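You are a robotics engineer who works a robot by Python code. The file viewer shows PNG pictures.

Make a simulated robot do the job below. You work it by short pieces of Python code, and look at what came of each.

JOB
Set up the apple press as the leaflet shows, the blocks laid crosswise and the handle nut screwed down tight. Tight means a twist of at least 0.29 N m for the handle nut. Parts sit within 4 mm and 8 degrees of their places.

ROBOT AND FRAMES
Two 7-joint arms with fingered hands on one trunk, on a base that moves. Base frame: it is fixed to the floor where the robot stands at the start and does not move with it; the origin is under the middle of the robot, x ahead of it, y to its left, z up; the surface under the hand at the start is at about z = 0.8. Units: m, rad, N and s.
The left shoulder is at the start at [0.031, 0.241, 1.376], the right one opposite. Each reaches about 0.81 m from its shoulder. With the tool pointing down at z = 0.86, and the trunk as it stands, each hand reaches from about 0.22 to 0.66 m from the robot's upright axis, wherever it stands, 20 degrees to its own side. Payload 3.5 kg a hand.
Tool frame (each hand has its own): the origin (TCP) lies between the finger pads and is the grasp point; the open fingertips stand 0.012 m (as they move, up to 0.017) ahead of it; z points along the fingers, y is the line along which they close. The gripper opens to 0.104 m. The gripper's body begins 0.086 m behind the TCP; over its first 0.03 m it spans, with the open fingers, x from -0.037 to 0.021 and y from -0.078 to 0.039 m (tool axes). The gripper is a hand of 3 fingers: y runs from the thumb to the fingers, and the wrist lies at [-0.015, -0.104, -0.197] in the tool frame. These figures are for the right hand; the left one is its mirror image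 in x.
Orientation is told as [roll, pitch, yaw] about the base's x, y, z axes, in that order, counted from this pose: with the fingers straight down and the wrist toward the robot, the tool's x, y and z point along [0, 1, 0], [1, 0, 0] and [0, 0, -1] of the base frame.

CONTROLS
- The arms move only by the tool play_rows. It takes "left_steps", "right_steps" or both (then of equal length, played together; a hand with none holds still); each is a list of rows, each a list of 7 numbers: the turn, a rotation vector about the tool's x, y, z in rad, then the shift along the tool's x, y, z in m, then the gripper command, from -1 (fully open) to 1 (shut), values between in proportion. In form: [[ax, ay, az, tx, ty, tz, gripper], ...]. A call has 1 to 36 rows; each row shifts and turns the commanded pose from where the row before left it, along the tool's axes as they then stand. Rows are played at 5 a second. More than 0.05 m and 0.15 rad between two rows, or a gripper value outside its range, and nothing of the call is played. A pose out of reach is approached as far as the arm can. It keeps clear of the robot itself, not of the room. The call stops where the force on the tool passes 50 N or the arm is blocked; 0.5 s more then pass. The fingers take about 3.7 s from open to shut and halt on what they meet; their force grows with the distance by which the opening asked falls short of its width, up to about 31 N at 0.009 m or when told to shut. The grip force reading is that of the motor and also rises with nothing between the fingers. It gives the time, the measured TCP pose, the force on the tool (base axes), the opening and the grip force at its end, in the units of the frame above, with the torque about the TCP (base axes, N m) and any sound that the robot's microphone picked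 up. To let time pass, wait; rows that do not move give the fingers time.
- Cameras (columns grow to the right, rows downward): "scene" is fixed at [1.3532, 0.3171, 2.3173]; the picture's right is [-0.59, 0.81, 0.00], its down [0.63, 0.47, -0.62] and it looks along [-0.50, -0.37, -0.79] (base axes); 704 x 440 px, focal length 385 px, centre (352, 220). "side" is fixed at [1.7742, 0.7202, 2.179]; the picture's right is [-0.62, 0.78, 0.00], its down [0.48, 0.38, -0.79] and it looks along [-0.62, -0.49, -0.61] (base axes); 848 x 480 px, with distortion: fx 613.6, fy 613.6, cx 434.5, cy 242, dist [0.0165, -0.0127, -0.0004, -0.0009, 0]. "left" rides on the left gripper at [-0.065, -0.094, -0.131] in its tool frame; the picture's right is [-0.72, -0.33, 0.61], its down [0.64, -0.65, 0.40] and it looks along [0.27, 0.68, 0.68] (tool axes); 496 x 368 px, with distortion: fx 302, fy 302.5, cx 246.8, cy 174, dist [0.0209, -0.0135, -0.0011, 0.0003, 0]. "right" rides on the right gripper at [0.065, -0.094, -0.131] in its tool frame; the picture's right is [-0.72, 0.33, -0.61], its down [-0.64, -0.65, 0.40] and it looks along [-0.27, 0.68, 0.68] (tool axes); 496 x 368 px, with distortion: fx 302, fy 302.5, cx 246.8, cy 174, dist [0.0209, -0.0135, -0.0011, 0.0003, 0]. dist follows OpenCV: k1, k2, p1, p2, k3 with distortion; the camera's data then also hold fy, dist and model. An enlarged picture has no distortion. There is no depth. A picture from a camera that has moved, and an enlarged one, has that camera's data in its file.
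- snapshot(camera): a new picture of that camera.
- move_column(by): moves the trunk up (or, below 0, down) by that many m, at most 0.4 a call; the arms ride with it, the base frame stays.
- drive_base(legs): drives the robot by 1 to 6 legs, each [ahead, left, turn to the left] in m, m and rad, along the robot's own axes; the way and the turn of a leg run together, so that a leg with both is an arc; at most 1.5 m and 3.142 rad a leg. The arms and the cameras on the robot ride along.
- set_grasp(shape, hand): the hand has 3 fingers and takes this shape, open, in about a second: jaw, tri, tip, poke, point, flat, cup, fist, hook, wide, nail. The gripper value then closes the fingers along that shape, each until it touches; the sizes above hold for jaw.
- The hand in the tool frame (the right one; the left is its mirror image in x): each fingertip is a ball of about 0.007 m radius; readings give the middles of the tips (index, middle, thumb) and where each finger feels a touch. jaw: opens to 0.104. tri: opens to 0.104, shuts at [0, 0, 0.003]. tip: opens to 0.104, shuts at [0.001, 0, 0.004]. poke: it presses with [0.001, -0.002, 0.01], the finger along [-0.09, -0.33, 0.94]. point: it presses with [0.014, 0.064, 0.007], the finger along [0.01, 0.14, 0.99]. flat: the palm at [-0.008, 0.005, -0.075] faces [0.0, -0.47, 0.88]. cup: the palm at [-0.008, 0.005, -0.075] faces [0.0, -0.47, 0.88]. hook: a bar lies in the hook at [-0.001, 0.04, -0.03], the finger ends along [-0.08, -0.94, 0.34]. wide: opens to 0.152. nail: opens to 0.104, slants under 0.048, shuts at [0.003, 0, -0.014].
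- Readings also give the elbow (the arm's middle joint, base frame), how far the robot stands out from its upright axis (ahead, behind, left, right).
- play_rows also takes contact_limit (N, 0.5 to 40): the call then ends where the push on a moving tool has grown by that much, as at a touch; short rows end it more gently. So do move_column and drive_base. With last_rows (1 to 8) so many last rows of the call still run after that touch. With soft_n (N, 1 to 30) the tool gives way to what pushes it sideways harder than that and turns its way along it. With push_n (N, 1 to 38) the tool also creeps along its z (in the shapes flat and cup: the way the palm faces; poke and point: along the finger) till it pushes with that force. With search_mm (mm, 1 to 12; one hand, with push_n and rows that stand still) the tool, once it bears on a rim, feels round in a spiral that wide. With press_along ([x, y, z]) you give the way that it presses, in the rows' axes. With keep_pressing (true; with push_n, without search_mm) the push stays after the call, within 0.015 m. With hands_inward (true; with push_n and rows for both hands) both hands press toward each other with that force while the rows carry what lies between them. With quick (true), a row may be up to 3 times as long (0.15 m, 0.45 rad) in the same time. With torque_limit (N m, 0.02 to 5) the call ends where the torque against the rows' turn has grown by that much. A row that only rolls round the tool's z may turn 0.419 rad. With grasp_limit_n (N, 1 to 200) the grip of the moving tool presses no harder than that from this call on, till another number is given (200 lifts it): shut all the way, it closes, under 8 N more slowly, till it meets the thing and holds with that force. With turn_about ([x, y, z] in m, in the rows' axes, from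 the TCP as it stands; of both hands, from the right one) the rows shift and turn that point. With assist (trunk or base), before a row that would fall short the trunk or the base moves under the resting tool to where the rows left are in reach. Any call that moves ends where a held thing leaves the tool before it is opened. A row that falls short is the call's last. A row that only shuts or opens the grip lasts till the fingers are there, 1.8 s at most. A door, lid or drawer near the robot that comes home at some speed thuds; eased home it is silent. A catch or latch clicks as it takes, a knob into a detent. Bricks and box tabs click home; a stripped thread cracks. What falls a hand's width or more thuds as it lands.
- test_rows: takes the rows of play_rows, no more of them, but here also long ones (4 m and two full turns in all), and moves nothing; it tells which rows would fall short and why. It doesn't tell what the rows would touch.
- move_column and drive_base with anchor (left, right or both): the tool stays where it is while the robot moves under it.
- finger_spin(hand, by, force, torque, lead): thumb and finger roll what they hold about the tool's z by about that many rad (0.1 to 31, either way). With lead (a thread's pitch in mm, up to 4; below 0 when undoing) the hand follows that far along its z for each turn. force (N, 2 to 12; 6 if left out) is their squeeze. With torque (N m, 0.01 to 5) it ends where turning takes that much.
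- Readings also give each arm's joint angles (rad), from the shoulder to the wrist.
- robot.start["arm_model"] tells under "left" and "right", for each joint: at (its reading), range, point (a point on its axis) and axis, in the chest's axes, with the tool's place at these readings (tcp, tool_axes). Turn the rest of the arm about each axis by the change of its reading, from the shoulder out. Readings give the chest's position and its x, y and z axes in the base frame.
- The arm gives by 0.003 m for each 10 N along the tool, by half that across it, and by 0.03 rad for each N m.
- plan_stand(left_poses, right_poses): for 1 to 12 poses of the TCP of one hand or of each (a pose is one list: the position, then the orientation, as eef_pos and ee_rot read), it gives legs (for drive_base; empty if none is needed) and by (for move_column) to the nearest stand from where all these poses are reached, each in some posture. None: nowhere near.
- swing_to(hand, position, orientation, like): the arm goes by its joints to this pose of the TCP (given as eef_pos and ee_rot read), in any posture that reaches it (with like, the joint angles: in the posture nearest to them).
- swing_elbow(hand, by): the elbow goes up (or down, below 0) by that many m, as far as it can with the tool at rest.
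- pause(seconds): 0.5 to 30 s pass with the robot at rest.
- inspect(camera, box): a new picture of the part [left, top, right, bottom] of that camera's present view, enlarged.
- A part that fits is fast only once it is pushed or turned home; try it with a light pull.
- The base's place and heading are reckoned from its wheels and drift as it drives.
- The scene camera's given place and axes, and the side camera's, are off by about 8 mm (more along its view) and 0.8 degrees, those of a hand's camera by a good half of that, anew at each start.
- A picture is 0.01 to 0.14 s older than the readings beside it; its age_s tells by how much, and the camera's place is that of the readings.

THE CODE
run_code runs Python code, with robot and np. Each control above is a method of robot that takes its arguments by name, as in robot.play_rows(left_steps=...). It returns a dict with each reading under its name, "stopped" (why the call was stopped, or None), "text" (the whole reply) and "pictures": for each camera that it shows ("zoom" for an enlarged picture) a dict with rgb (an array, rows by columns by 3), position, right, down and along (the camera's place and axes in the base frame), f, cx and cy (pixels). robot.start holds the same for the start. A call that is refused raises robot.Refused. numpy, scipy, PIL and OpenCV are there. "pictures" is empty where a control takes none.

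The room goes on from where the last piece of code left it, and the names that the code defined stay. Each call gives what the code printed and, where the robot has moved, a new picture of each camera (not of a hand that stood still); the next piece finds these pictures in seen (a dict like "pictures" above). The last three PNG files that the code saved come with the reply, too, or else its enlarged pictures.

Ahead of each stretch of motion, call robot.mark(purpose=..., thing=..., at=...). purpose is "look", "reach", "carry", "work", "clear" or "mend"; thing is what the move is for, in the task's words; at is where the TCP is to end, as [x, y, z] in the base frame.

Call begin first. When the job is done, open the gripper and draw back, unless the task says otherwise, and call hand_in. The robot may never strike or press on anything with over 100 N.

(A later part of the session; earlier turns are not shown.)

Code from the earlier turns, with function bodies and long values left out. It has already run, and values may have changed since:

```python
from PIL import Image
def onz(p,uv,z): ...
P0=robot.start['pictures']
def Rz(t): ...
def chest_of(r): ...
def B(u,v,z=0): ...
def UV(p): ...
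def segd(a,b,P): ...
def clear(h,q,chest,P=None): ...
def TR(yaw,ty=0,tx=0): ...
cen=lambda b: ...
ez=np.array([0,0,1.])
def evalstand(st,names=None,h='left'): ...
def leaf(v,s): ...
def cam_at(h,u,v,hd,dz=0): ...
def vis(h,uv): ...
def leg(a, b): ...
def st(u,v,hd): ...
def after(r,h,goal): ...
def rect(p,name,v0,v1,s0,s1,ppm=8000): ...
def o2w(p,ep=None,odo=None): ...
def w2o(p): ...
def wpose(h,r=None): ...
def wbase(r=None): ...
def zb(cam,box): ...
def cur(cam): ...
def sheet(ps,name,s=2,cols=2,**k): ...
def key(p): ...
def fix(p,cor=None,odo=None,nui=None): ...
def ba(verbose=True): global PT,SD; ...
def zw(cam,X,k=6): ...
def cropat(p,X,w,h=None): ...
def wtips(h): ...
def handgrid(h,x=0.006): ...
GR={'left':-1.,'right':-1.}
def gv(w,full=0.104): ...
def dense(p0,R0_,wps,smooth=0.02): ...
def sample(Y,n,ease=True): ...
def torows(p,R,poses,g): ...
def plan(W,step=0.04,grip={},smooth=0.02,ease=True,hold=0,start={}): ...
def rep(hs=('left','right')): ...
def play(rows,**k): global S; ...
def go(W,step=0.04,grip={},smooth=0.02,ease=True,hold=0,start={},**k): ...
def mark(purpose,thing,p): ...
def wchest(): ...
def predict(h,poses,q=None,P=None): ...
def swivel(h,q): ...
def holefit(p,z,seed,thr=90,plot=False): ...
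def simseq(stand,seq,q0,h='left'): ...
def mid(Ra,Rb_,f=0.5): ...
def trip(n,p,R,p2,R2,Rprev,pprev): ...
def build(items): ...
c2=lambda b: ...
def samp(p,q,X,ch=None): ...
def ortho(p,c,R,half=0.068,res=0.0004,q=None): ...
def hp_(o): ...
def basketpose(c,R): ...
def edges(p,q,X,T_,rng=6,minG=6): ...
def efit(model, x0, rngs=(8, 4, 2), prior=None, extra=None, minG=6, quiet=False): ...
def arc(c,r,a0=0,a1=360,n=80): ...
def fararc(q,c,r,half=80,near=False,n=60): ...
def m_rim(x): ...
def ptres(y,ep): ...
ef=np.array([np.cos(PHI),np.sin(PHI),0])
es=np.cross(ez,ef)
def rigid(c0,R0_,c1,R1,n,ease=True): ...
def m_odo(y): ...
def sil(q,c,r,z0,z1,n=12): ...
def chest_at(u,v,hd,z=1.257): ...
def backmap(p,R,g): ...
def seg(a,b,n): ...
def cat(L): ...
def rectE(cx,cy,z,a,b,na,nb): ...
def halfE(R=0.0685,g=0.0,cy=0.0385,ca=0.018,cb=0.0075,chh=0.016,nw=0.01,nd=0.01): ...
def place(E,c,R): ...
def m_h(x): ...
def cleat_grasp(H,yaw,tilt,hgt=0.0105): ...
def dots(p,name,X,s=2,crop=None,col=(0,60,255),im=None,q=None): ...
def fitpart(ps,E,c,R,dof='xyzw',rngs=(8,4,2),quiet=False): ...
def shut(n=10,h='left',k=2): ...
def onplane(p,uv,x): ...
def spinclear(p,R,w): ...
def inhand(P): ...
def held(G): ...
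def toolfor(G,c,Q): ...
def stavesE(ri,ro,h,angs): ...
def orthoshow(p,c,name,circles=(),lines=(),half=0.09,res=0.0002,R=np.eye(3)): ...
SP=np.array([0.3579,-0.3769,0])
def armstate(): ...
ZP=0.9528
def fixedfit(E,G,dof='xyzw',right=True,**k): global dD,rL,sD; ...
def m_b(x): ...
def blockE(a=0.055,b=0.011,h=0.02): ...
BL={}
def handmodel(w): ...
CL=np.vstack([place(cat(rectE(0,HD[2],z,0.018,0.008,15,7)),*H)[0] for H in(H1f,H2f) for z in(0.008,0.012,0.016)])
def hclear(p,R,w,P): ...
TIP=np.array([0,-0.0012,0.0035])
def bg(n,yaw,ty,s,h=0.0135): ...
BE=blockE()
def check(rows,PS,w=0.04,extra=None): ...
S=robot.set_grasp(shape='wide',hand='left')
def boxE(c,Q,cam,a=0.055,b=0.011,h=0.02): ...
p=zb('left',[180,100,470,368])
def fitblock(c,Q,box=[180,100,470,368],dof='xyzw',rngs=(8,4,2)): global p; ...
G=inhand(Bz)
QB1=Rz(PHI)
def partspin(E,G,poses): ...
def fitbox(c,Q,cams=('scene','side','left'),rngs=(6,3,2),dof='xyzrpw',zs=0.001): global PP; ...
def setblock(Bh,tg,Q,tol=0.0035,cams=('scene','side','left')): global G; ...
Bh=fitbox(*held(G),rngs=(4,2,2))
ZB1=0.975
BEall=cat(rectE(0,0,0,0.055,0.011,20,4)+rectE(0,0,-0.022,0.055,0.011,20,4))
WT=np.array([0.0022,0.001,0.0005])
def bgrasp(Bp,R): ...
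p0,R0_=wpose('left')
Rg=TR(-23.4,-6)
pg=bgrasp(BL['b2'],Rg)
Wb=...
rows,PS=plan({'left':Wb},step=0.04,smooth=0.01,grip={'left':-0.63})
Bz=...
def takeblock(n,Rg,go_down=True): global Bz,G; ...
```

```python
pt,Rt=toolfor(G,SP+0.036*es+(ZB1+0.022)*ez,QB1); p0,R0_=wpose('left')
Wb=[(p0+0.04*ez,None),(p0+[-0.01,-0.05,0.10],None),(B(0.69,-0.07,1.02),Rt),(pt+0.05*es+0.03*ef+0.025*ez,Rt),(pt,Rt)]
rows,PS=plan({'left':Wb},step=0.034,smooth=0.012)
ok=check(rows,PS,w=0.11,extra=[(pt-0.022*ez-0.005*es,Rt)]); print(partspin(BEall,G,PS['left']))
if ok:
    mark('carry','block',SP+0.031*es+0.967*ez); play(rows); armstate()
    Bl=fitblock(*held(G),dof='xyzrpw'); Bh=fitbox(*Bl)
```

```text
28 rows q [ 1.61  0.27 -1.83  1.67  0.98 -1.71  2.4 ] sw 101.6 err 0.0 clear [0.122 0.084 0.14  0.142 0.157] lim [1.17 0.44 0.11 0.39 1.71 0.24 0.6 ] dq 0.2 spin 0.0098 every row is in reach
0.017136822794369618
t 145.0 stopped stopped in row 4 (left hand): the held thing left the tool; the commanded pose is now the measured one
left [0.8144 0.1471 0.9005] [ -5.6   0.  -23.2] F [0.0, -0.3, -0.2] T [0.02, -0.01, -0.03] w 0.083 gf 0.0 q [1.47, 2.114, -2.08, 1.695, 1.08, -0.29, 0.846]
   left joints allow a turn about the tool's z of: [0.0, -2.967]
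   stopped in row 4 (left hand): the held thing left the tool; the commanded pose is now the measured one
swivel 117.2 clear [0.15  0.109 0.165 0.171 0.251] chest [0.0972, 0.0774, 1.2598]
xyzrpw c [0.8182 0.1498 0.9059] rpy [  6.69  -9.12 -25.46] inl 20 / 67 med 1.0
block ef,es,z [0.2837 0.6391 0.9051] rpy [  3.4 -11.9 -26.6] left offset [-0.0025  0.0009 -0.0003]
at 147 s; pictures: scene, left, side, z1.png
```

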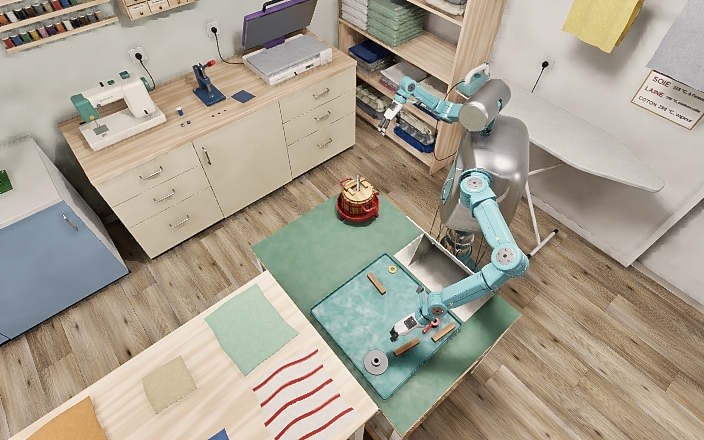

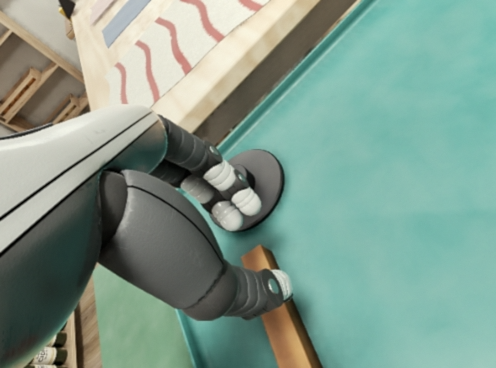

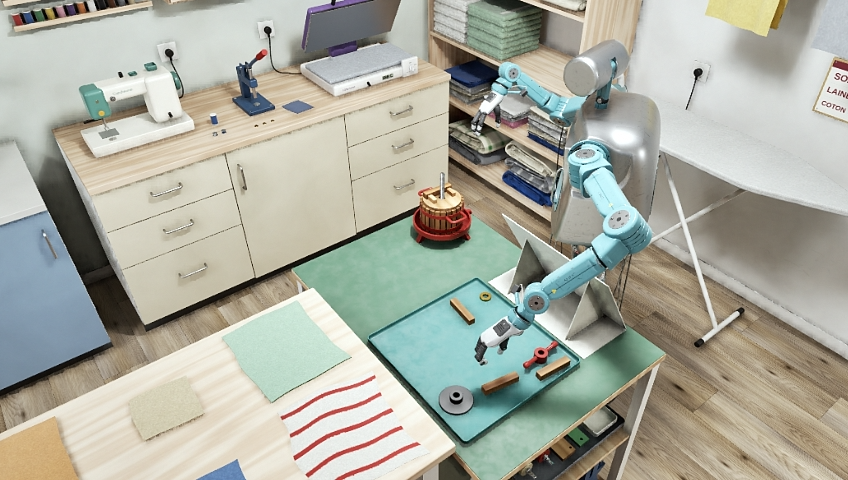

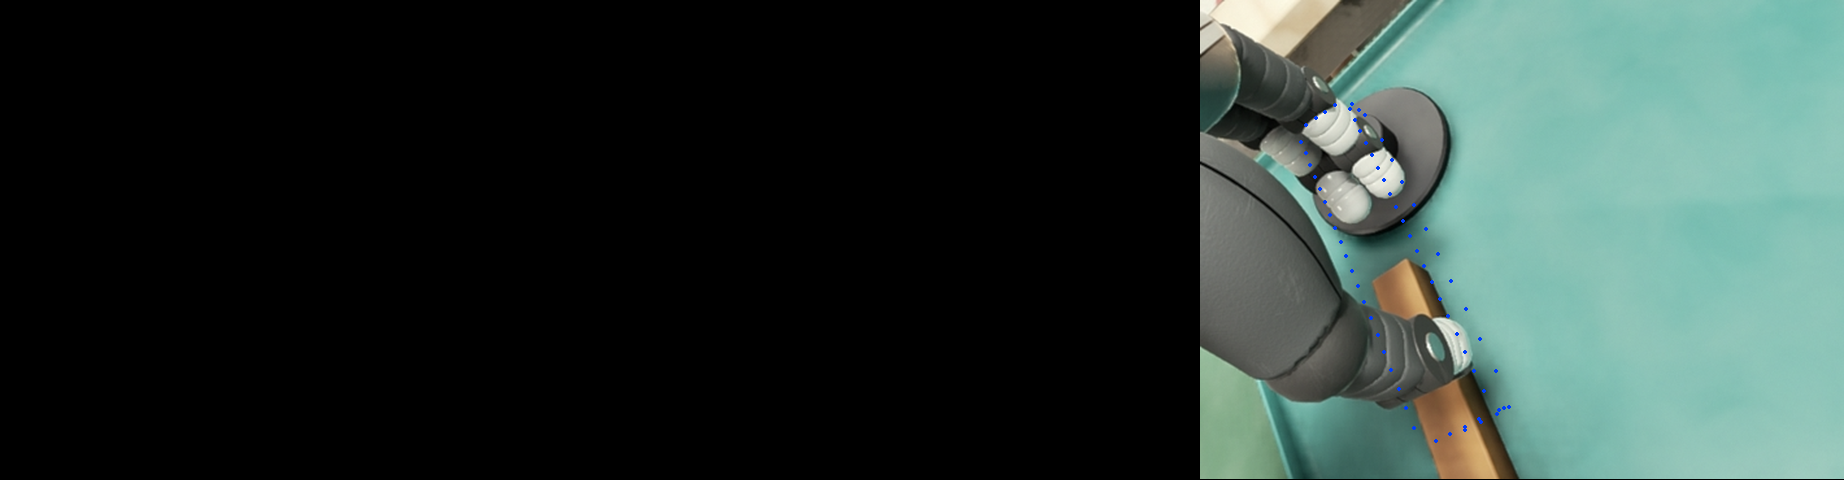

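```python
sD=zw('scene',BL['b2'][0]); dD=zw('side',BL['b2'][0]); print(BL['b2'][0],S['left_fingertips'])
BL['b2']=fitpart([sD,dD],BE,*BL['b2'],'xyw',rngs=(10,5,3,2))
dots(dD,'z2.png',place(BE,*BL['b2'])[0],s=1.5,crop=cropat(dD,BL['b2'][0],180,120))
yaw=np.degrees(np.arctan2(BL['b2'][1][1,0],BL['b2'][1][0,0])); Rg=TR(yaw,-4)
def bgrasp(Bp,R): return Bp[0]-0.0068*ez-R@np.array([0.0022,0.002,0.0005])
pg=bgrasp(BL['b2'],Rg); mark('mend','block',pg)
go({'left':[(pg+0.045*ez,Rg),(pg+0.022*ez,Rg)]},step=0.007,grip={'left':-0.63})
Bz=fitblock(*BL['b2'],dof='xyw'); print((wtips('left')-Bz[0])@Bz[1]); dots(p,'z1.png',place(BE,*Bz)[0],s=1.2)
```

```text
[0.8212 0.1855 0.8249] [[-0.0055, 0.0484, 0.0042], [0.0105, 0.0478, 0.0036], [-0.0005, -0.0498, 0.0031]]
xyw c [0.8166 0.1855 0.8249] rpy [  0.     0.   -24.28] inl 96 / 96 med 0.25
t 150.7 stopped None
left [0.8144 0.1836 0.8417] [ -4.1  -0.2 -24.2] F [-0.1, -0.1, -0.3] T [-0.01, -0.01, -0.01] w 0.1229 gf 0.2 q [1.644, 2.072, -2.384, 1.52, 0.993, -0.12, 0.855]
   left joints allow a turn about the tool's z of: [1.222, -1.92]
xyw c [0.8172 0.1863 0.8249] rpy [  0.     0.   -24.33] inl 57 / 67 med 0.25
[[ 0.0678 -0.0091  0.0207]
 [ 0.0674  0.007   0.0181]
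 [-0.0713 -0.0038  0.0196]]
at 151 s; pictures: scene, left, side, z2.png, z1.png
```

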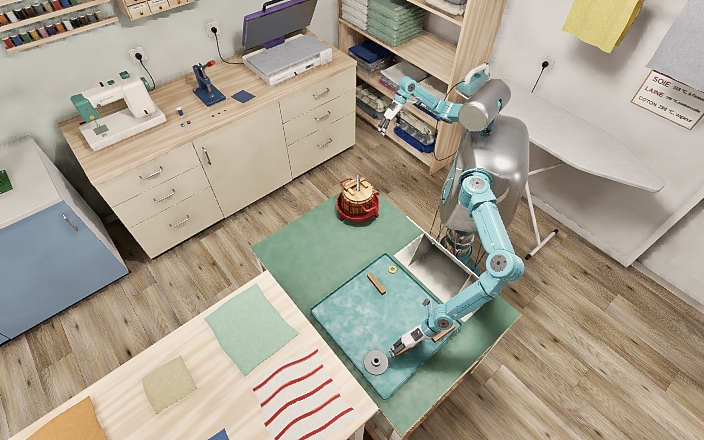

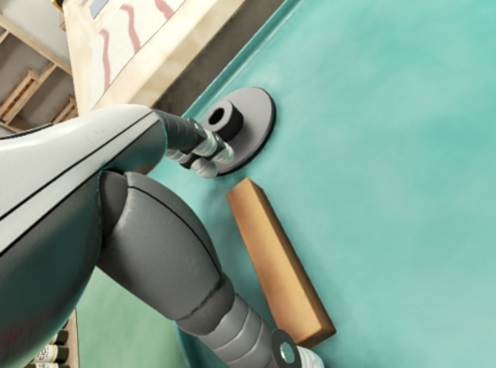

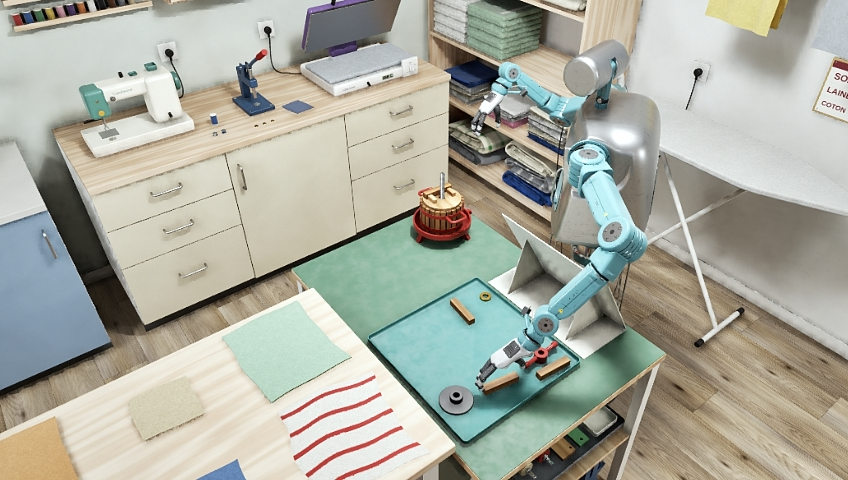

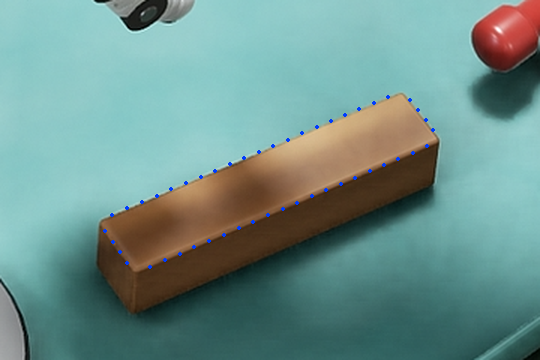

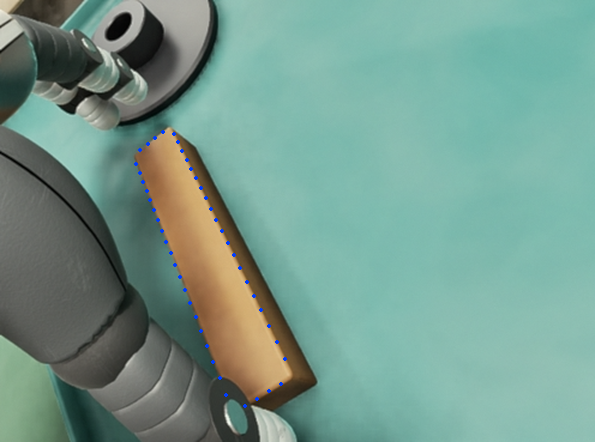

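```python
def takeblock(n,Rg,go_down=True):
    global Bz,G
    if go_down:
        Bz=fitblock(*BL[n],dof='xyw'); pg=bgrasp(Bz,Rg)
        go({'left':[(pg+0.014*ez,Rg),(pg,Rg)]},step=0.01,smooth=0.004,hold=1)
    Bz=fitblock(np.array([*Bz[0][:2],0.8250]),BL[n][1],dof='xy',rngs=(8,4,2)); t_=(wtips('left')-Bz[0])@Bz[1]; print(t_)
    ok=abs(t_[:2,1].mean())<0.0021 and t_[:,2].max()<-0.0005
    if ok:
        shut(7,k=1); shut(9.5,k=3); Bz=fitblock(*Bz,dof='xyw',rngs=(8,4,2)); print((wtips('left')-Bz[0])@Bz[1]); G=inhand(Bz)
    dots(p,'z1.png',place(BE,*Bz)[0],s=1.3); return ok and S['left_grip_width']>0.1
print(takeblock('b2',Rg))
```

```text
xyw c [0.8172 0.1863 0.8249] rpy [  0.     0.   -24.32] inl 57 / 67 med 0.25
t 152.0 stopped None
left [0.8136 0.1862 0.8176] [ -3.9   0.3 -24.2] F [-0.2, 0.1, 0.7] T [0.02, 0.03, 0.02] w 0.1229 gf 0.0 q [1.766, 2.053, -2.51, 1.454, 0.962, -0.106, 0.862]
   left joints allow a turn about the tool's z of: [1.222, -1.745]
xy c [0.8169 0.187  0.825 ] rpy [  0.     0.   -24.28] inl 53 / 67 med 0.5
[[ 0.0666 -0.0077 -0.0041]
 [ 0.0662  0.0085 -0.0066]
 [-0.0725 -0.0022 -0.004 ]]
t 153.6 stopped None
left [0.8132 0.1856 0.8193] [ -3.9   0.3 -24.2] F [0.3, 1.0, 3.4] T [-0.05, -0.05, 0.0] w 0.1067 gf 7.2 q [1.759, 2.054, -2.505, 1.459, 0.963, -0.106, 0.862]
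   left_mean force: [-0.22, -0.12, 1.01]
   left_touch: [[-0.0076, 0.0539, -0.0063], [0.0115, 0.0536, 0.004], [0.0, -0.0562, -0.0056]]
   right_mean force: [0.11, 0.04, -0.05]
   left joints allow a turn about the tool's z of: [1.222, -1.745]
[[-0.0058, 0.0623, 0.0012], [0.0104, 0.0598, 0.003], [-0.0003, -0.0628, -0.0007]]
t 154.3 stopped None
left [0.8131 0.1857 0.8194] [ -3.9   0.4 -24.2] F [-0.6, -0.5, 3.7] T [0.05, 0.08, 0.02] w 0.1063 gf 9.7 q [1.754, 2.051, -2.503, 1.457, 0.967, -0.106, 0.864]
   left_mean force: [0.18, 0.11, 3.75]
   left_touch: [[-0.0069, 0.0545, -0.0064], [0.0107, 0.054, 0.0039], [-0.0005, -0.0561, -0.0059]]
   right_mean force: [-0.25, 0.08, 0.12]
   left joints allow a turn about the tool's z of: [1.222, -1.745]
[[-0.0054, 0.0607, 0.0018], [0.0112, 0.0587, 0.0034], [-0.0003, -0.0628, -0.0007]]
xyw c [0.8178 0.1853 0.825 ] rpy [  0.     0.   -24.55] inl 39 / 67 med 0.5
[[ 0.0563 -0.0068 -0.0075]
 [ 0.0542  0.0097 -0.0102]
 [-0.0672 -0.0023 -0.0044]]
True
at 154 s; pictures: scene, left, side, z1.png
```

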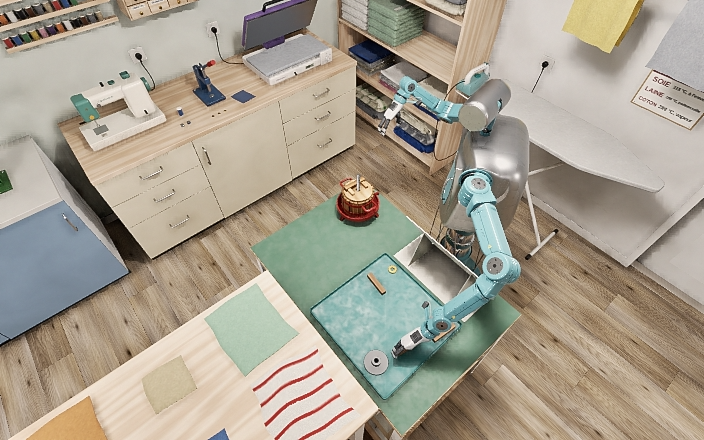

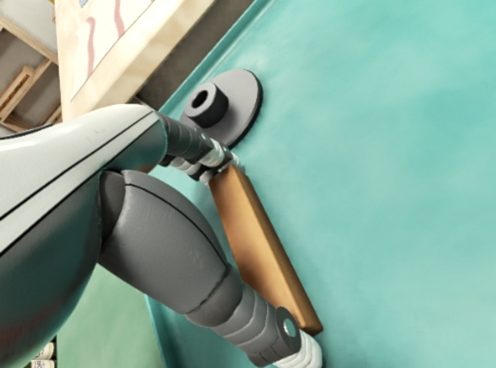

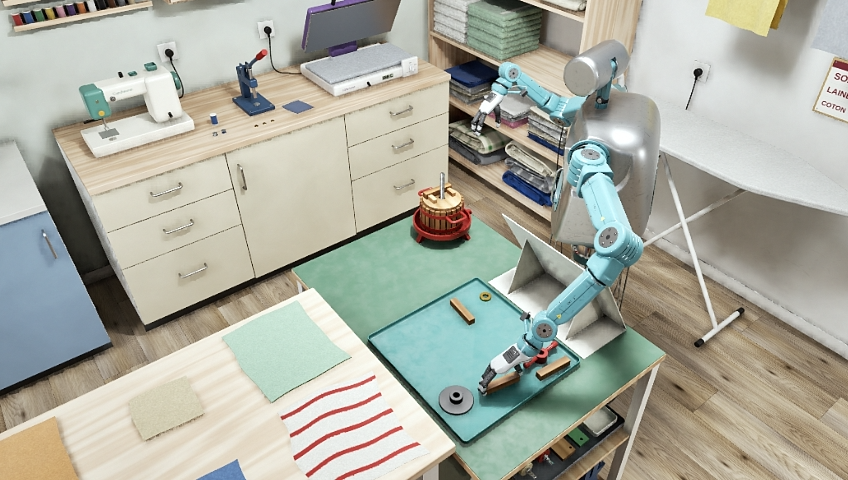

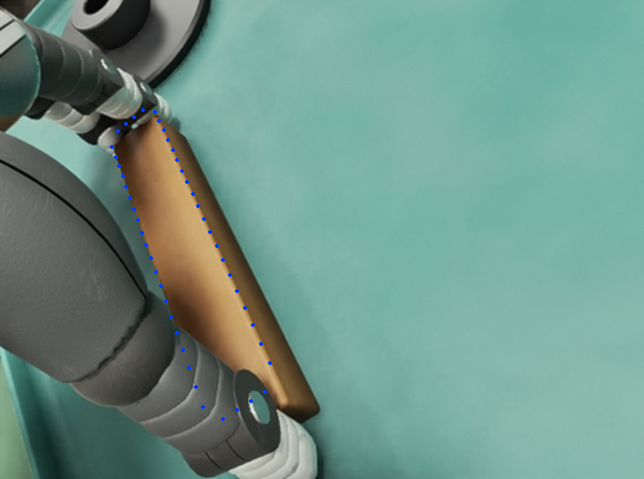

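```python
mark('carry','block',SP+0.031*es+0.967*ez)
p0,R0_=wpose('left'); play({'left':torows(p0,R0_,[(p0+z*ez,R0_) for z in(0.0015,0.003,0.0045,0.006,0.009,0.012,0.015,0.015,0.015)],[1]*9)}); print(S['left_fingertips'])
Bl=fitblock(*held(G),dof='xyzrpw',rngs=(12,6,3,2)); print((wtips('left')-Bl[0])@Bl[1]); dots(p,'z1.png',place(BE,*Bl)[0],s=1.3)
pp,RR=wpose('left'); dD=zw('side',pp+0.02*ez); dots(dD,'z2.png',place(BE,*Bl)[0],s=2,crop=cropat(dD,pp+0.01*ez,190,150))
```

```text
t 156.2 stopped None
left [0.813  0.1852 0.8323] [ -3.9   0.3 -24.2] F [-0.4, 0.3, 0.5] T [0.04, 0.03, -0.04] w 0.1063 gf 9.6 q [1.677, 2.061, -2.426, 1.497, 0.983, -0.117, 0.862]
   left_mean force: [0.2, 0.08, -0.55]
   left_touch: [[-0.0075, 0.0546, -0.0056], [0.0113, 0.0547, 0.0032], [0.0013, -0.0569, -0.0051]]
   right_mean force: [-0.2, -0.24, -0.13]
   left joints allow a turn about the tool's z of: [1.222, -1.92]
[[-0.0054, 0.0607, 0.0018], [0.0112, 0.0587, 0.0034], [-0.0003, -0.0628, -0.0007]]
xyzrpw c [0.8204 0.1871 0.8368] rpy [  2.04   2.99 -23.15] inl 53 / 67 med 0.25
[[ 0.0548 -0.0114 -0.003 ]
 [ 0.0532  0.005  -0.0064]
 [-0.0686 -0.004  -0.007 ]]
at 156 s; pictures: scene, left, side, z1.png, z2.png
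```

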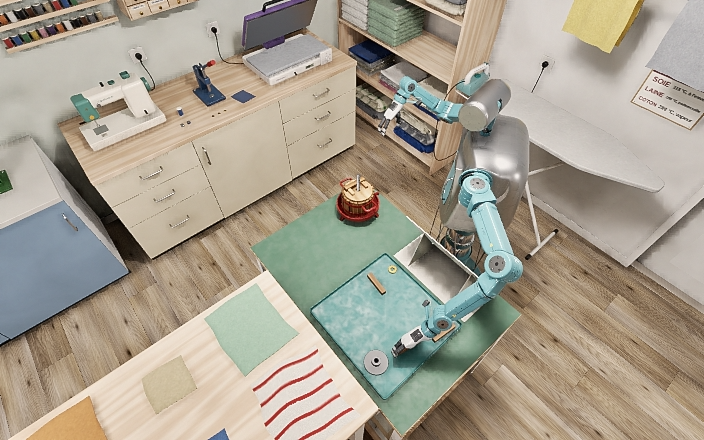

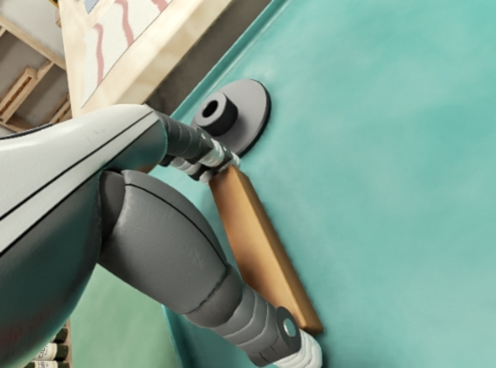

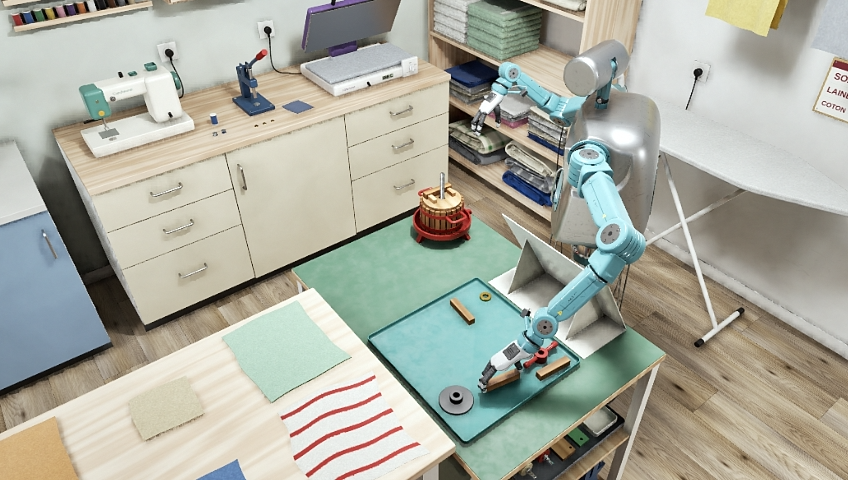

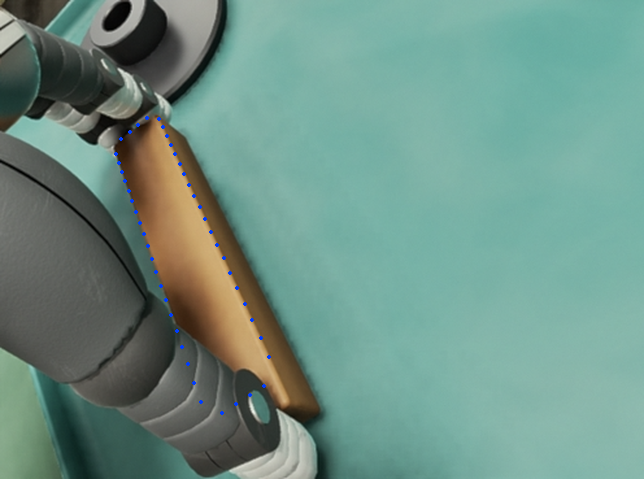

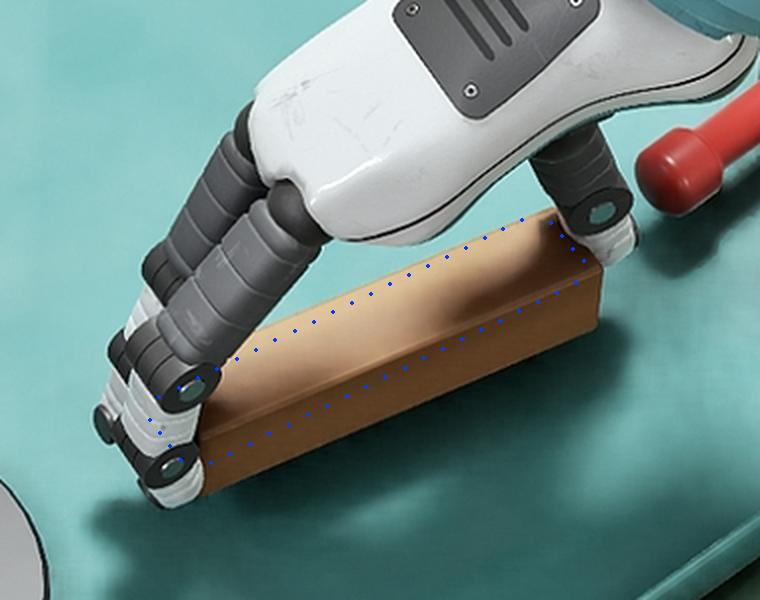

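```python
pa=zb('left',[190,140,350,368]); p0,R0_=wpose('left')
Bh=fitpart([zw('scene',p0),dD],BE,*held(G),'xyw',rngs=(8,4,2)); G=inhand(Bh)
pt,Rt=toolfor(G,SP+0.036*es+(ZB1+0.022)*ez,QB1)
rows,PS=plan({'left':[(B(0.71,0.06,0.865),Rt)]},step=0.028)
if check(rows,PS,w=0.11):
    play(rows); print(S['left_fingertips']); pb=zb('left',[190,140,350,368])
    Image.fromarray(np.hstack([pa['rgb'][:,100:400],pb['rgb'][:,100:400],(pa['rgb'][:,100:400]//2+pb['rgb'][:,100:400]//2)])).resize((1620,664)).save('z1.png')
```

```text
xyw c [0.8172 0.1856 0.8379] rpy [  0.    -0.11 -24.76] inl 47 / 96 med 0.5
14 rows q [ 1.86  1.33 -2.53  1.91  0.51 -0.97  2.13] sw 119.5 err 0.0173 clear [0.042 0.032 0.116 0.146 0.203] lim [0.79 0.38 0.02 0.58 1.92 1.04 0.87] dq 0.3 spin 0.2997 every row is in reach
at 156 s; pictures: scene, side, 315_zoom.png, 316_zoom.png
```

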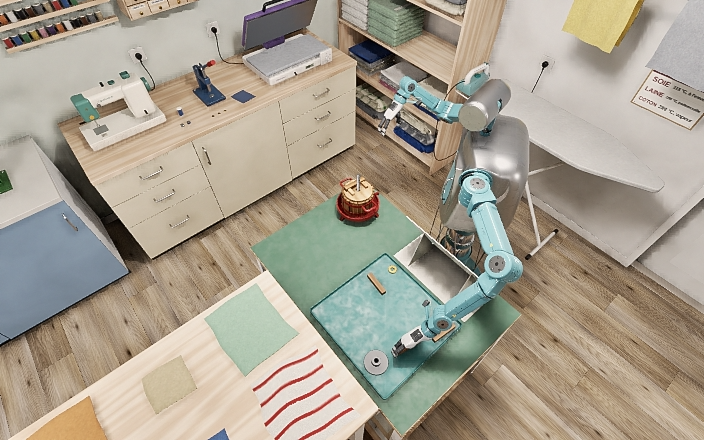

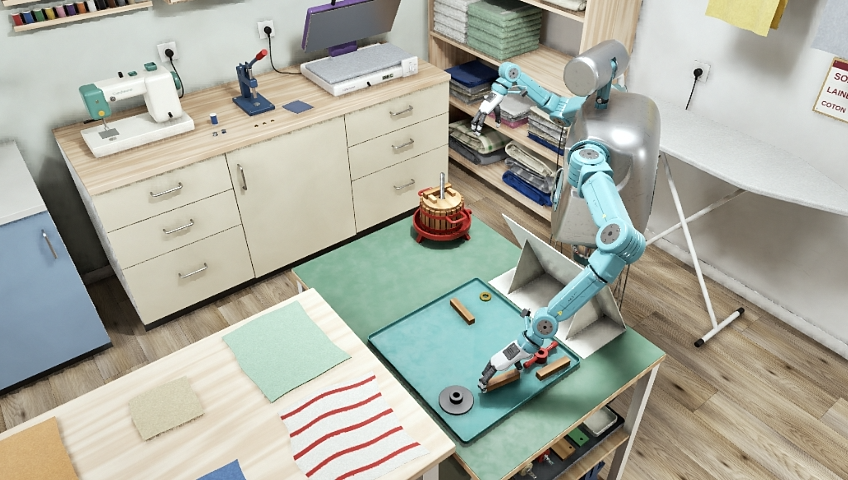

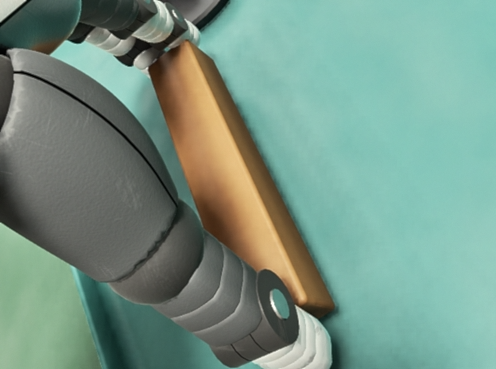

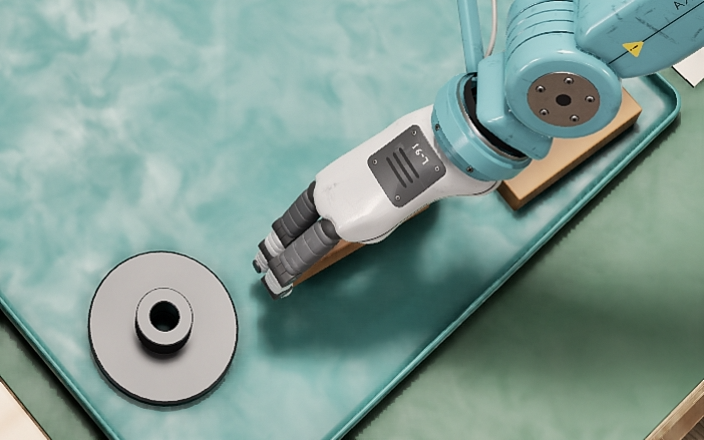

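```python
rows,PS=plan({'left':[(p0+[0,-0.005,0.035],None),(B(0.74,0.26,0.915),Rt)]},step=0.024,smooth=0.012)
if check(rows,PS,w=0.11):
    play(rows); print(S['left_fingertips']); pb=zb('left',[190,140,350,368])
    Image.fromarray(np.hstack([pa['rgb'][:,100:400],pb['rgb'][:,100:400],(pa['rgb'][:,100:400]//2+pb['rgb'][:,100:400]//2)])).resize((1620,664)).save('z1.png')
```

```text
9 rows q [ 1.81  2.11 -2.15  1.94  0.71 -0.78  1.21] sw 97.4 err 0.0 clear [0.104 0.079 0.152 0.163 0.227] lim [1.16 0.41 0.19 0.57 1.84 1.22 1.79] dq 0.13 spin 0.493 every row is in reach
t 158.5 stopped None
left [0.7801 0.0718 0.9157] [ -3.9   0.3 -16.9] F [0.7, 0.0, -1.0] T [0.02, 0.0, 0.02] w 0.1048 gf 9.4 q [1.806, 2.117, -2.15, 1.948, 0.705, -0.778, 1.208]
   left_touch: [[-0.0058, 0.0539, -0.0061], [0.0109, 0.0539, 0.0033], [0.0004, -0.0557, -0.0049]]
   left joints allow a turn about the tool's z of: [0.349, -2.443]
[[-0.0054, 0.0607, 0.0018], [0.0112, 0.0587, 0.0034], [0.0002, -0.0641, -0.0001]]
at 159 s; pictures: scene, left, side, z1.png
```

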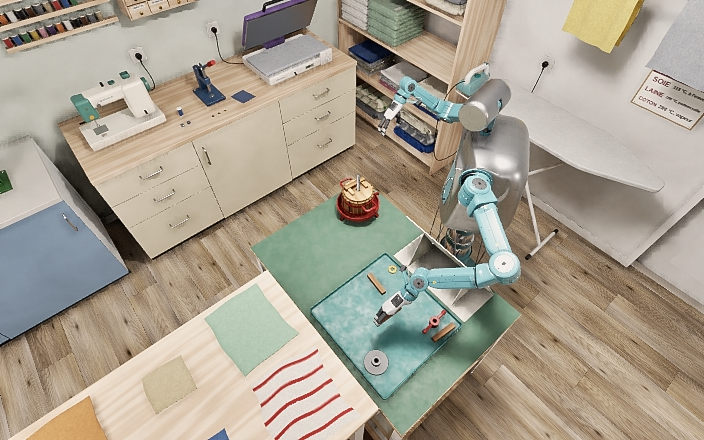

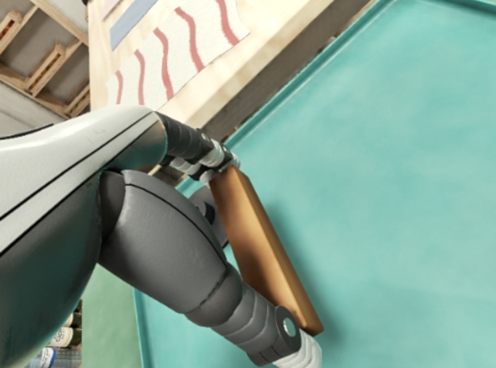

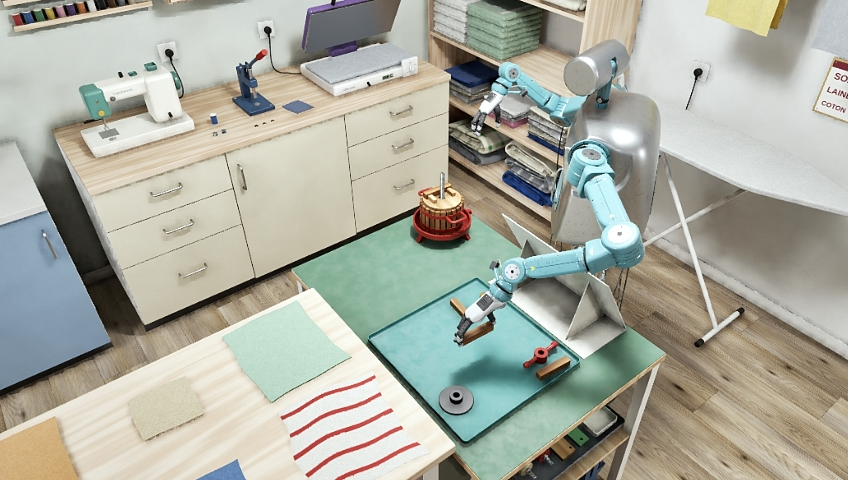

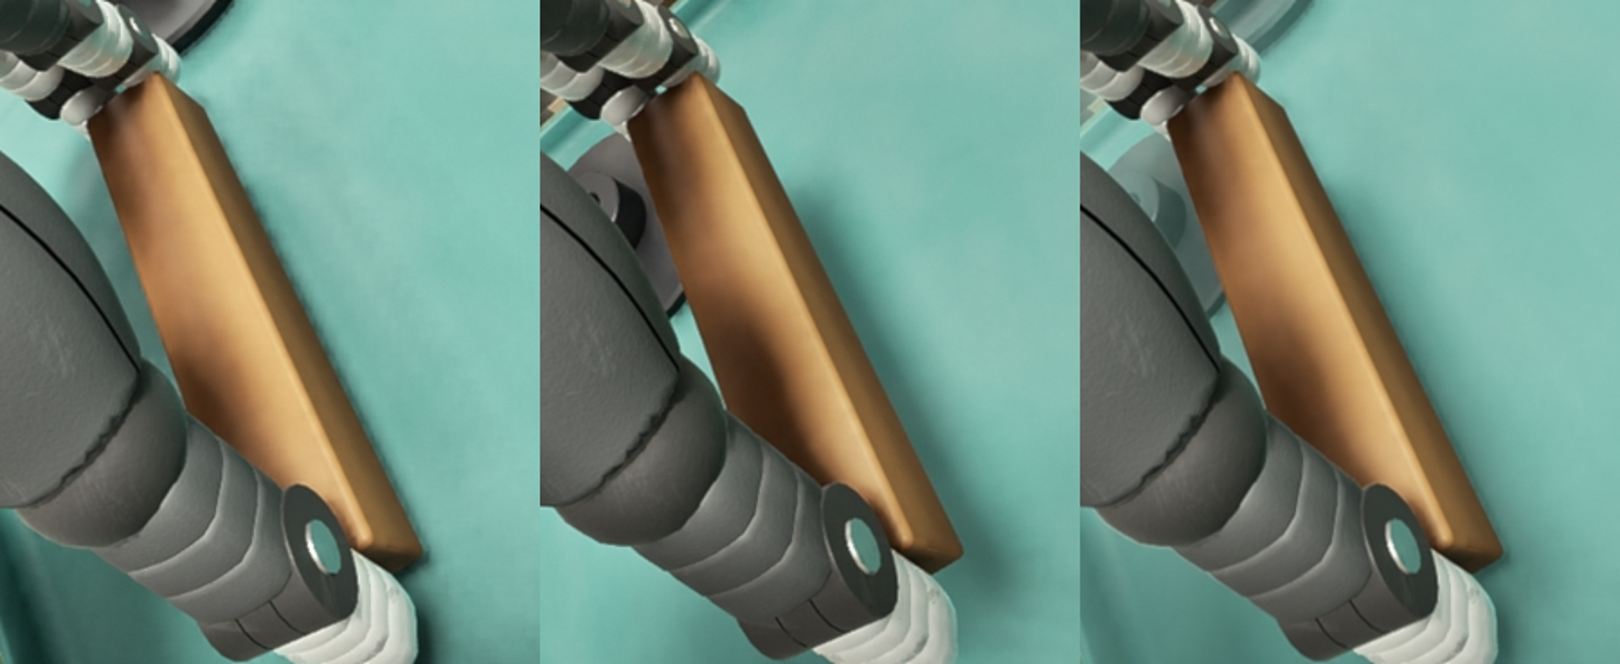

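```python
Wb=[(B(0.69,-0.07,1.01),Rt),(pt+0.05*es+0.03*ef+0.025*ez,Rt),(pt,Rt)]
rows,PS=plan({'left':Wb},step=0.033,smooth=0.02)
ok=check(rows,PS,w=0.11,extra=[(pt-0.022*ez-0.005*es,Rt)]); print(partspin(BEall,G,PS['left']))
if ok:
    play(rows); armstate(); Bh=fitbox(*held(G))
```

```text
24 rows q [ 1.73  0.21 -1.97  1.63  1.13 -1.62  2.44] sw 111.2 err 0.0 clear [0.105 0.092 0.142 0.139 0.158] lim [0.99 0.47 0.36 0.4  1.7  0.35 0.55] dq 0.11 spin 0.008 every row is in reach
0.017136822794369587
t 159.3 stopped stopped in row 3 (left hand): the held thing left the tool; the commanded pose is now the measured one
left [0.7634 0.0324 0.9285] [ -3.8   0.2 -16.9] F [-0.2, 0.3, 0.0] T [0.01, 0.0, -0.04] w 0.0905 gf 0.1 q [1.836, 2.046, -2.149, 2.028, 0.665, -0.901, 1.319]
   left joints allow a turn about the tool's z of: [0.524, -2.269]
   stopped in row 3 (left hand): the held thing left the tool; the commanded pose is now the measured one
swivel 95.7 clear [0.107 0.099 0.149 0.155 0.242] chest [0.0983, 0.0775, 1.2612]
block ef,es,z [0.2697 0.5122 0.9323] rpy [  0.7  -0.5 -16.6] left offset [ 0.0021  0.0014 -0.0019]
at 161 s; pictures: scene, left, side, z1.png
```

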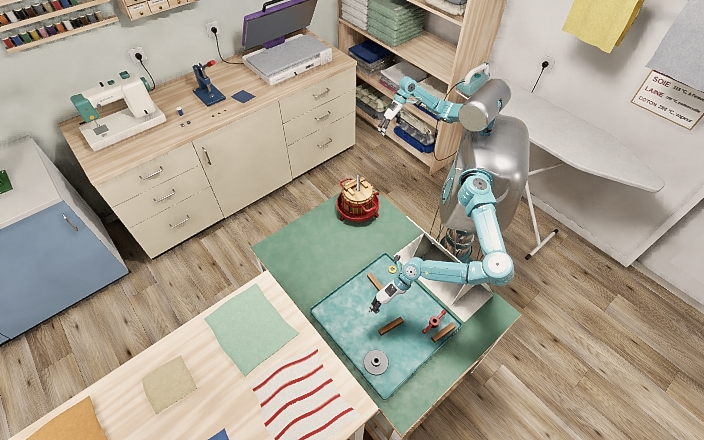

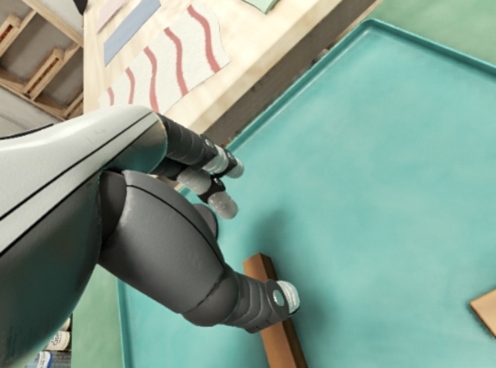

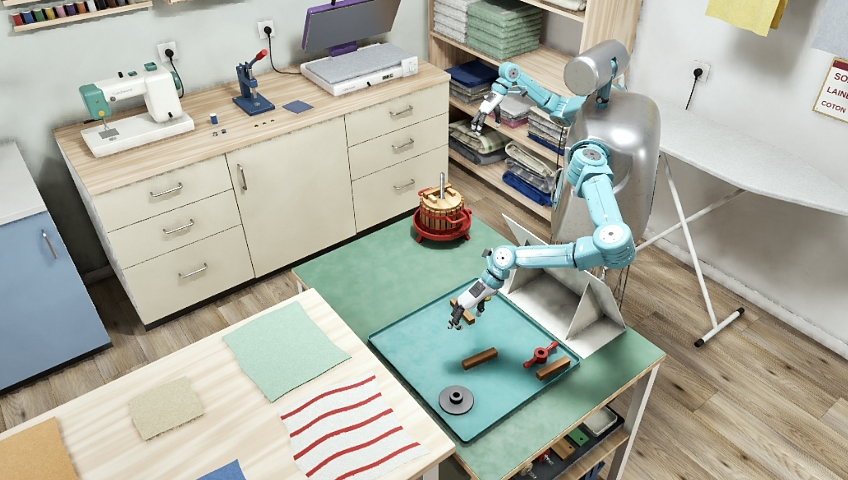

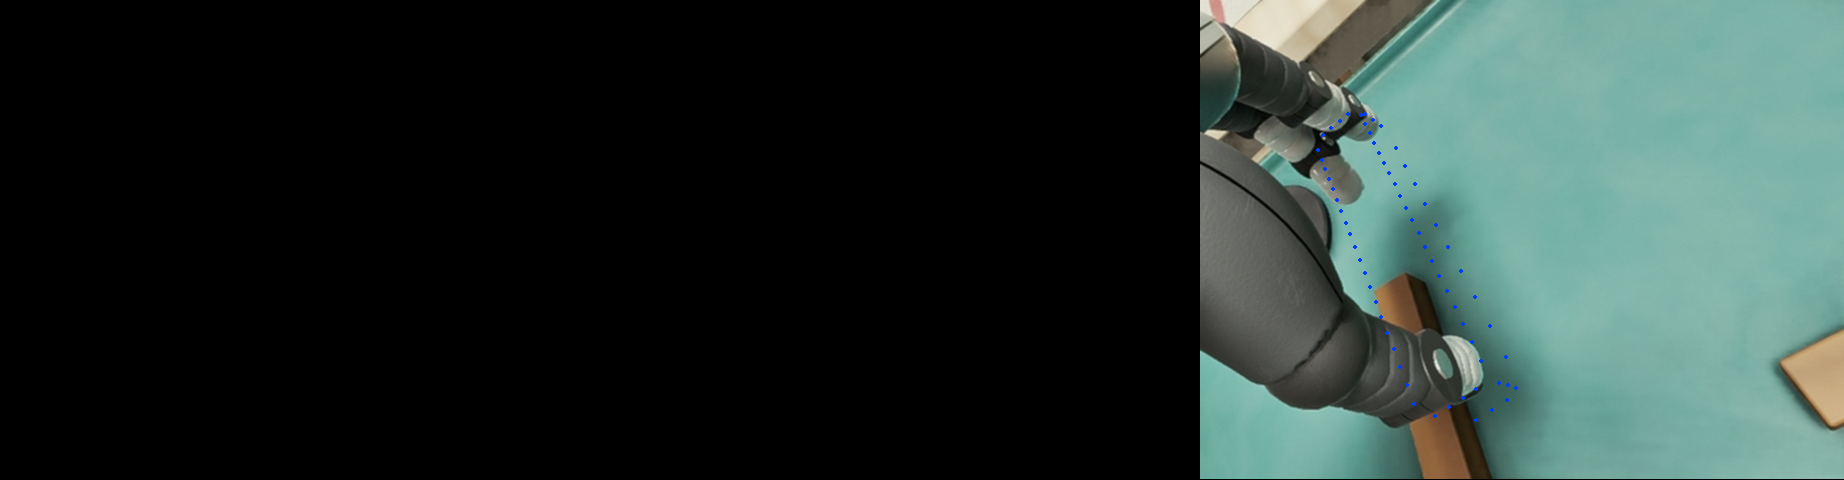

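```python
c_=onz(fix(P0['scene']),(390.5,324.5),0.825); sD=zw('scene',c_); dD=zw('side',c_)
best=None
Bn=fitpart([sD,dD],BE,c_,Rz(np.radians(-20)),'xyw',rngs=(12,6,3,2)); BL['b2']=Bn; print(UV(Bn[0]))
dots(dD,'z2.png',place(BE,*Bn)[0],s=1.5,crop=cropat(dD,c_,180,120))
yaw=np.degrees(np.arctan2(Bn[1][1,0],Bn[1][0,0]))
for ty in(-10,-14,-18,28):
    R=TR(-107.2,ty); sgn=-np.sign(ty)
    print(ty,[(s,float((1000*spinclear(pt:=SP+0.031*es+sgn*s*ef+(ZP+0.015)*ez-R@TIP,R,0.027).min()).round(1)),float((1000*hclear(pt,R,0.027,CL).min()).round(1))) for s in(0.016,0.018,0.020)])
def bg(n,yaw,ty,s,dep=0.0075):
    c,Q=BL[n]; R=TR(yaw,ty); xd=TR(yaw)[:,0]; return c-dep*ez-np.sign(ty)*s*xd-R@TIP,R
for ty in(-10,-14,28):
    pg,Rg=bg('b2',yaw-90,ty,0.018)
    rows,PS=plan({'left':[(pg+0.07*ez,Rg),(pg+0.035*ez,Rg)]},step=0.04); check(rows,PS,extra=[(pg,Rg)])
```

```text
xyw c [0.7801 0.0896 0.825 ] rpy [  0.     0.   -22.73] inl 95 / 96 med 0.25
[0.7347 0.277  0.825 ]
-10 [(0.016, -0.7, 8.6), (0.018, 1.3, 6.6), (0.02, 3.3, 4.6)]
-14 [(0.016, 0.1, 8.5), (0.018, 2.1, 6.5), (0.02, 4.1, 4.5)]
-18 [(0.016, 1.0, 8.3), (0.018, 3.0, 6.3), (0.02, 5.0, 4.4)]
28 [(0.016, 2.9, 2.7), (0.018, 4.6, 1.6), (0.02, 6.4, 0.6)]
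18 rows q [ 0.6   1.08 -0.69  0.09  2.18 -1.57 -2.02] sw -89.4 err 0.0366 clear [0.06  0.091 0.15  0.15  0.243] lim [0.86 0.51 0.02 0.05 0.02 0.44 0.98] dq 0.92 spin 0.4568 left hand would fall short: row 18 (row 18: the arm is stretched; short by 0.021 m and 0.0 rad; the last pose is in reach with the trunk moved by -0.15 m; with assist the robot looks for a place from which the rows are in reach)
18 rows q [ 0.36  1.1  -0.13  0.35  1.82 -1.62 -1.83] sw 70.9 err 0.028 clear [0.056 0.082 0.151 0.151 0.237] lim [0.88 0.51 0.02 0.16 0.02 0.39 1.05] dq 1.09 spin 0.4571 left hand would fall short: row 16, 17, 18 (row 16: the arm is stretched; short by 0.006 m and 0.0 rad; the last pose is in reach with the trunk moved by -0.05 m; with assist the robot looks for a place from which the rows are in reach)
19 rows q [ 1.54  1.82 -2.55  1.46  0.54  0.51 -0.02] sw 140.7 err 0.0008 clear [0.107 0.091 0.132 0.113 0.195] lim [1.14 0.46 0.02 0.48 2.21 1.13 1.71] dq 0.26 spin 0.4536 every row is in reach
at 164 s; pictures: scene, left, side, z2.png
```

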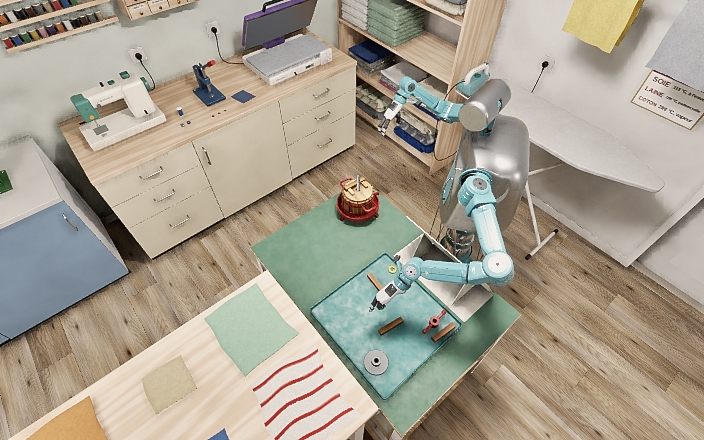

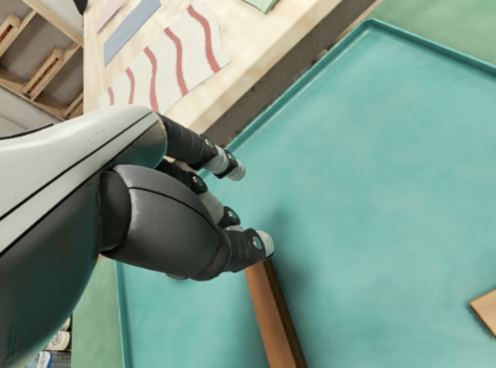

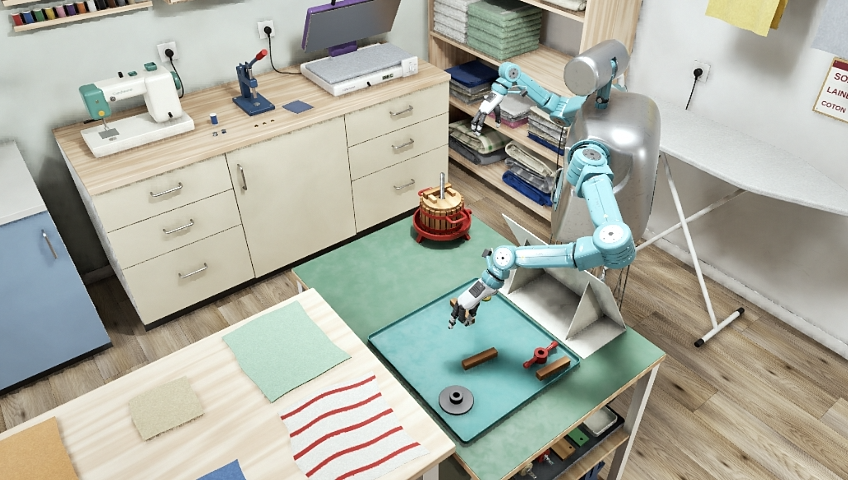

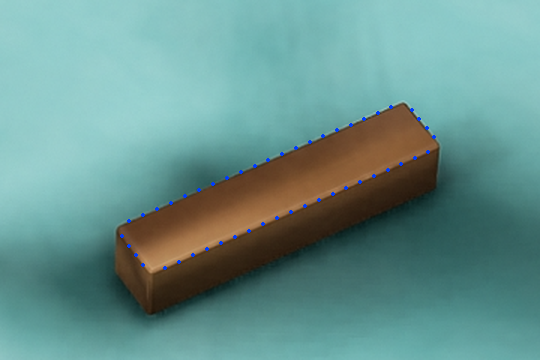

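```python
pg,Rg=bg('b2',yaw-90,25,0.016); mark('mend','block',pg)
S=robot.set_grasp(shape='tip',hand='left'); GR['left']=-1
rows,PS=plan({'left':[(pg+0.07*ez,Rg),(pg+0.03*ez,Rg)]},step=0.04,grip={'left':gv(0.036)})
if check(rows,PS,extra=[(pg,Rg)]):
    play(rows); armstate(); print(S['left_fingertips'])
    Bz=fitblock(*BL['b2'],dof='xyw',box=[200,110,496,368]); print((wtips('left')-Bz[0])@Bz[1]); dots(p,'z1.png',place(BE,*Bz)[0],s=1.3)
```

```text
19 rows q [ 1.33  1.75 -2.41  1.43  0.6   0.56  0.02] sw 146.1 err 0.0 clear [0.107 0.094 0.137 0.116 0.201] lim [1.14 0.46 0.16 0.48 2.21 1.14 1.72] dq 0.22 spin 0.4546 every row is in reach
t 170.0 stopped None
left [0.7655 0.0967 0.8513] [  24.9    0.2 -112.7] F [-0.2, -0.3, -0.3] T [-0.04, 0.0, 0.02] w 0.0375 gf 0.2 q [1.222, 1.85, -2.201, 1.511, 0.389, 0.517, 0.199]
   left joints allow a turn about the tool's z of: [3.491, -1.047]
swivel 140.2 clear [0.147 0.119 0.175 0.137 0.209] chest [0.0983, 0.0781, 1.2612]
[[-0.0003, 0.0254, 0.0046], [0.0083, -0.0032, -0.0468], [0.0, -0.0254, 0.0017]]
xyw c [0.7788 0.0893 0.825 ] rpy [  0.     0.   -23.21] inl 42 / 67 med 0.75
[[-0.0132 -0.0238  0.0219]
 [-0.0273  0.0045  0.0723]
 [-0.0146  0.027   0.0248]]
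at 170 s; pictures: scene, left, side, z1.png
```

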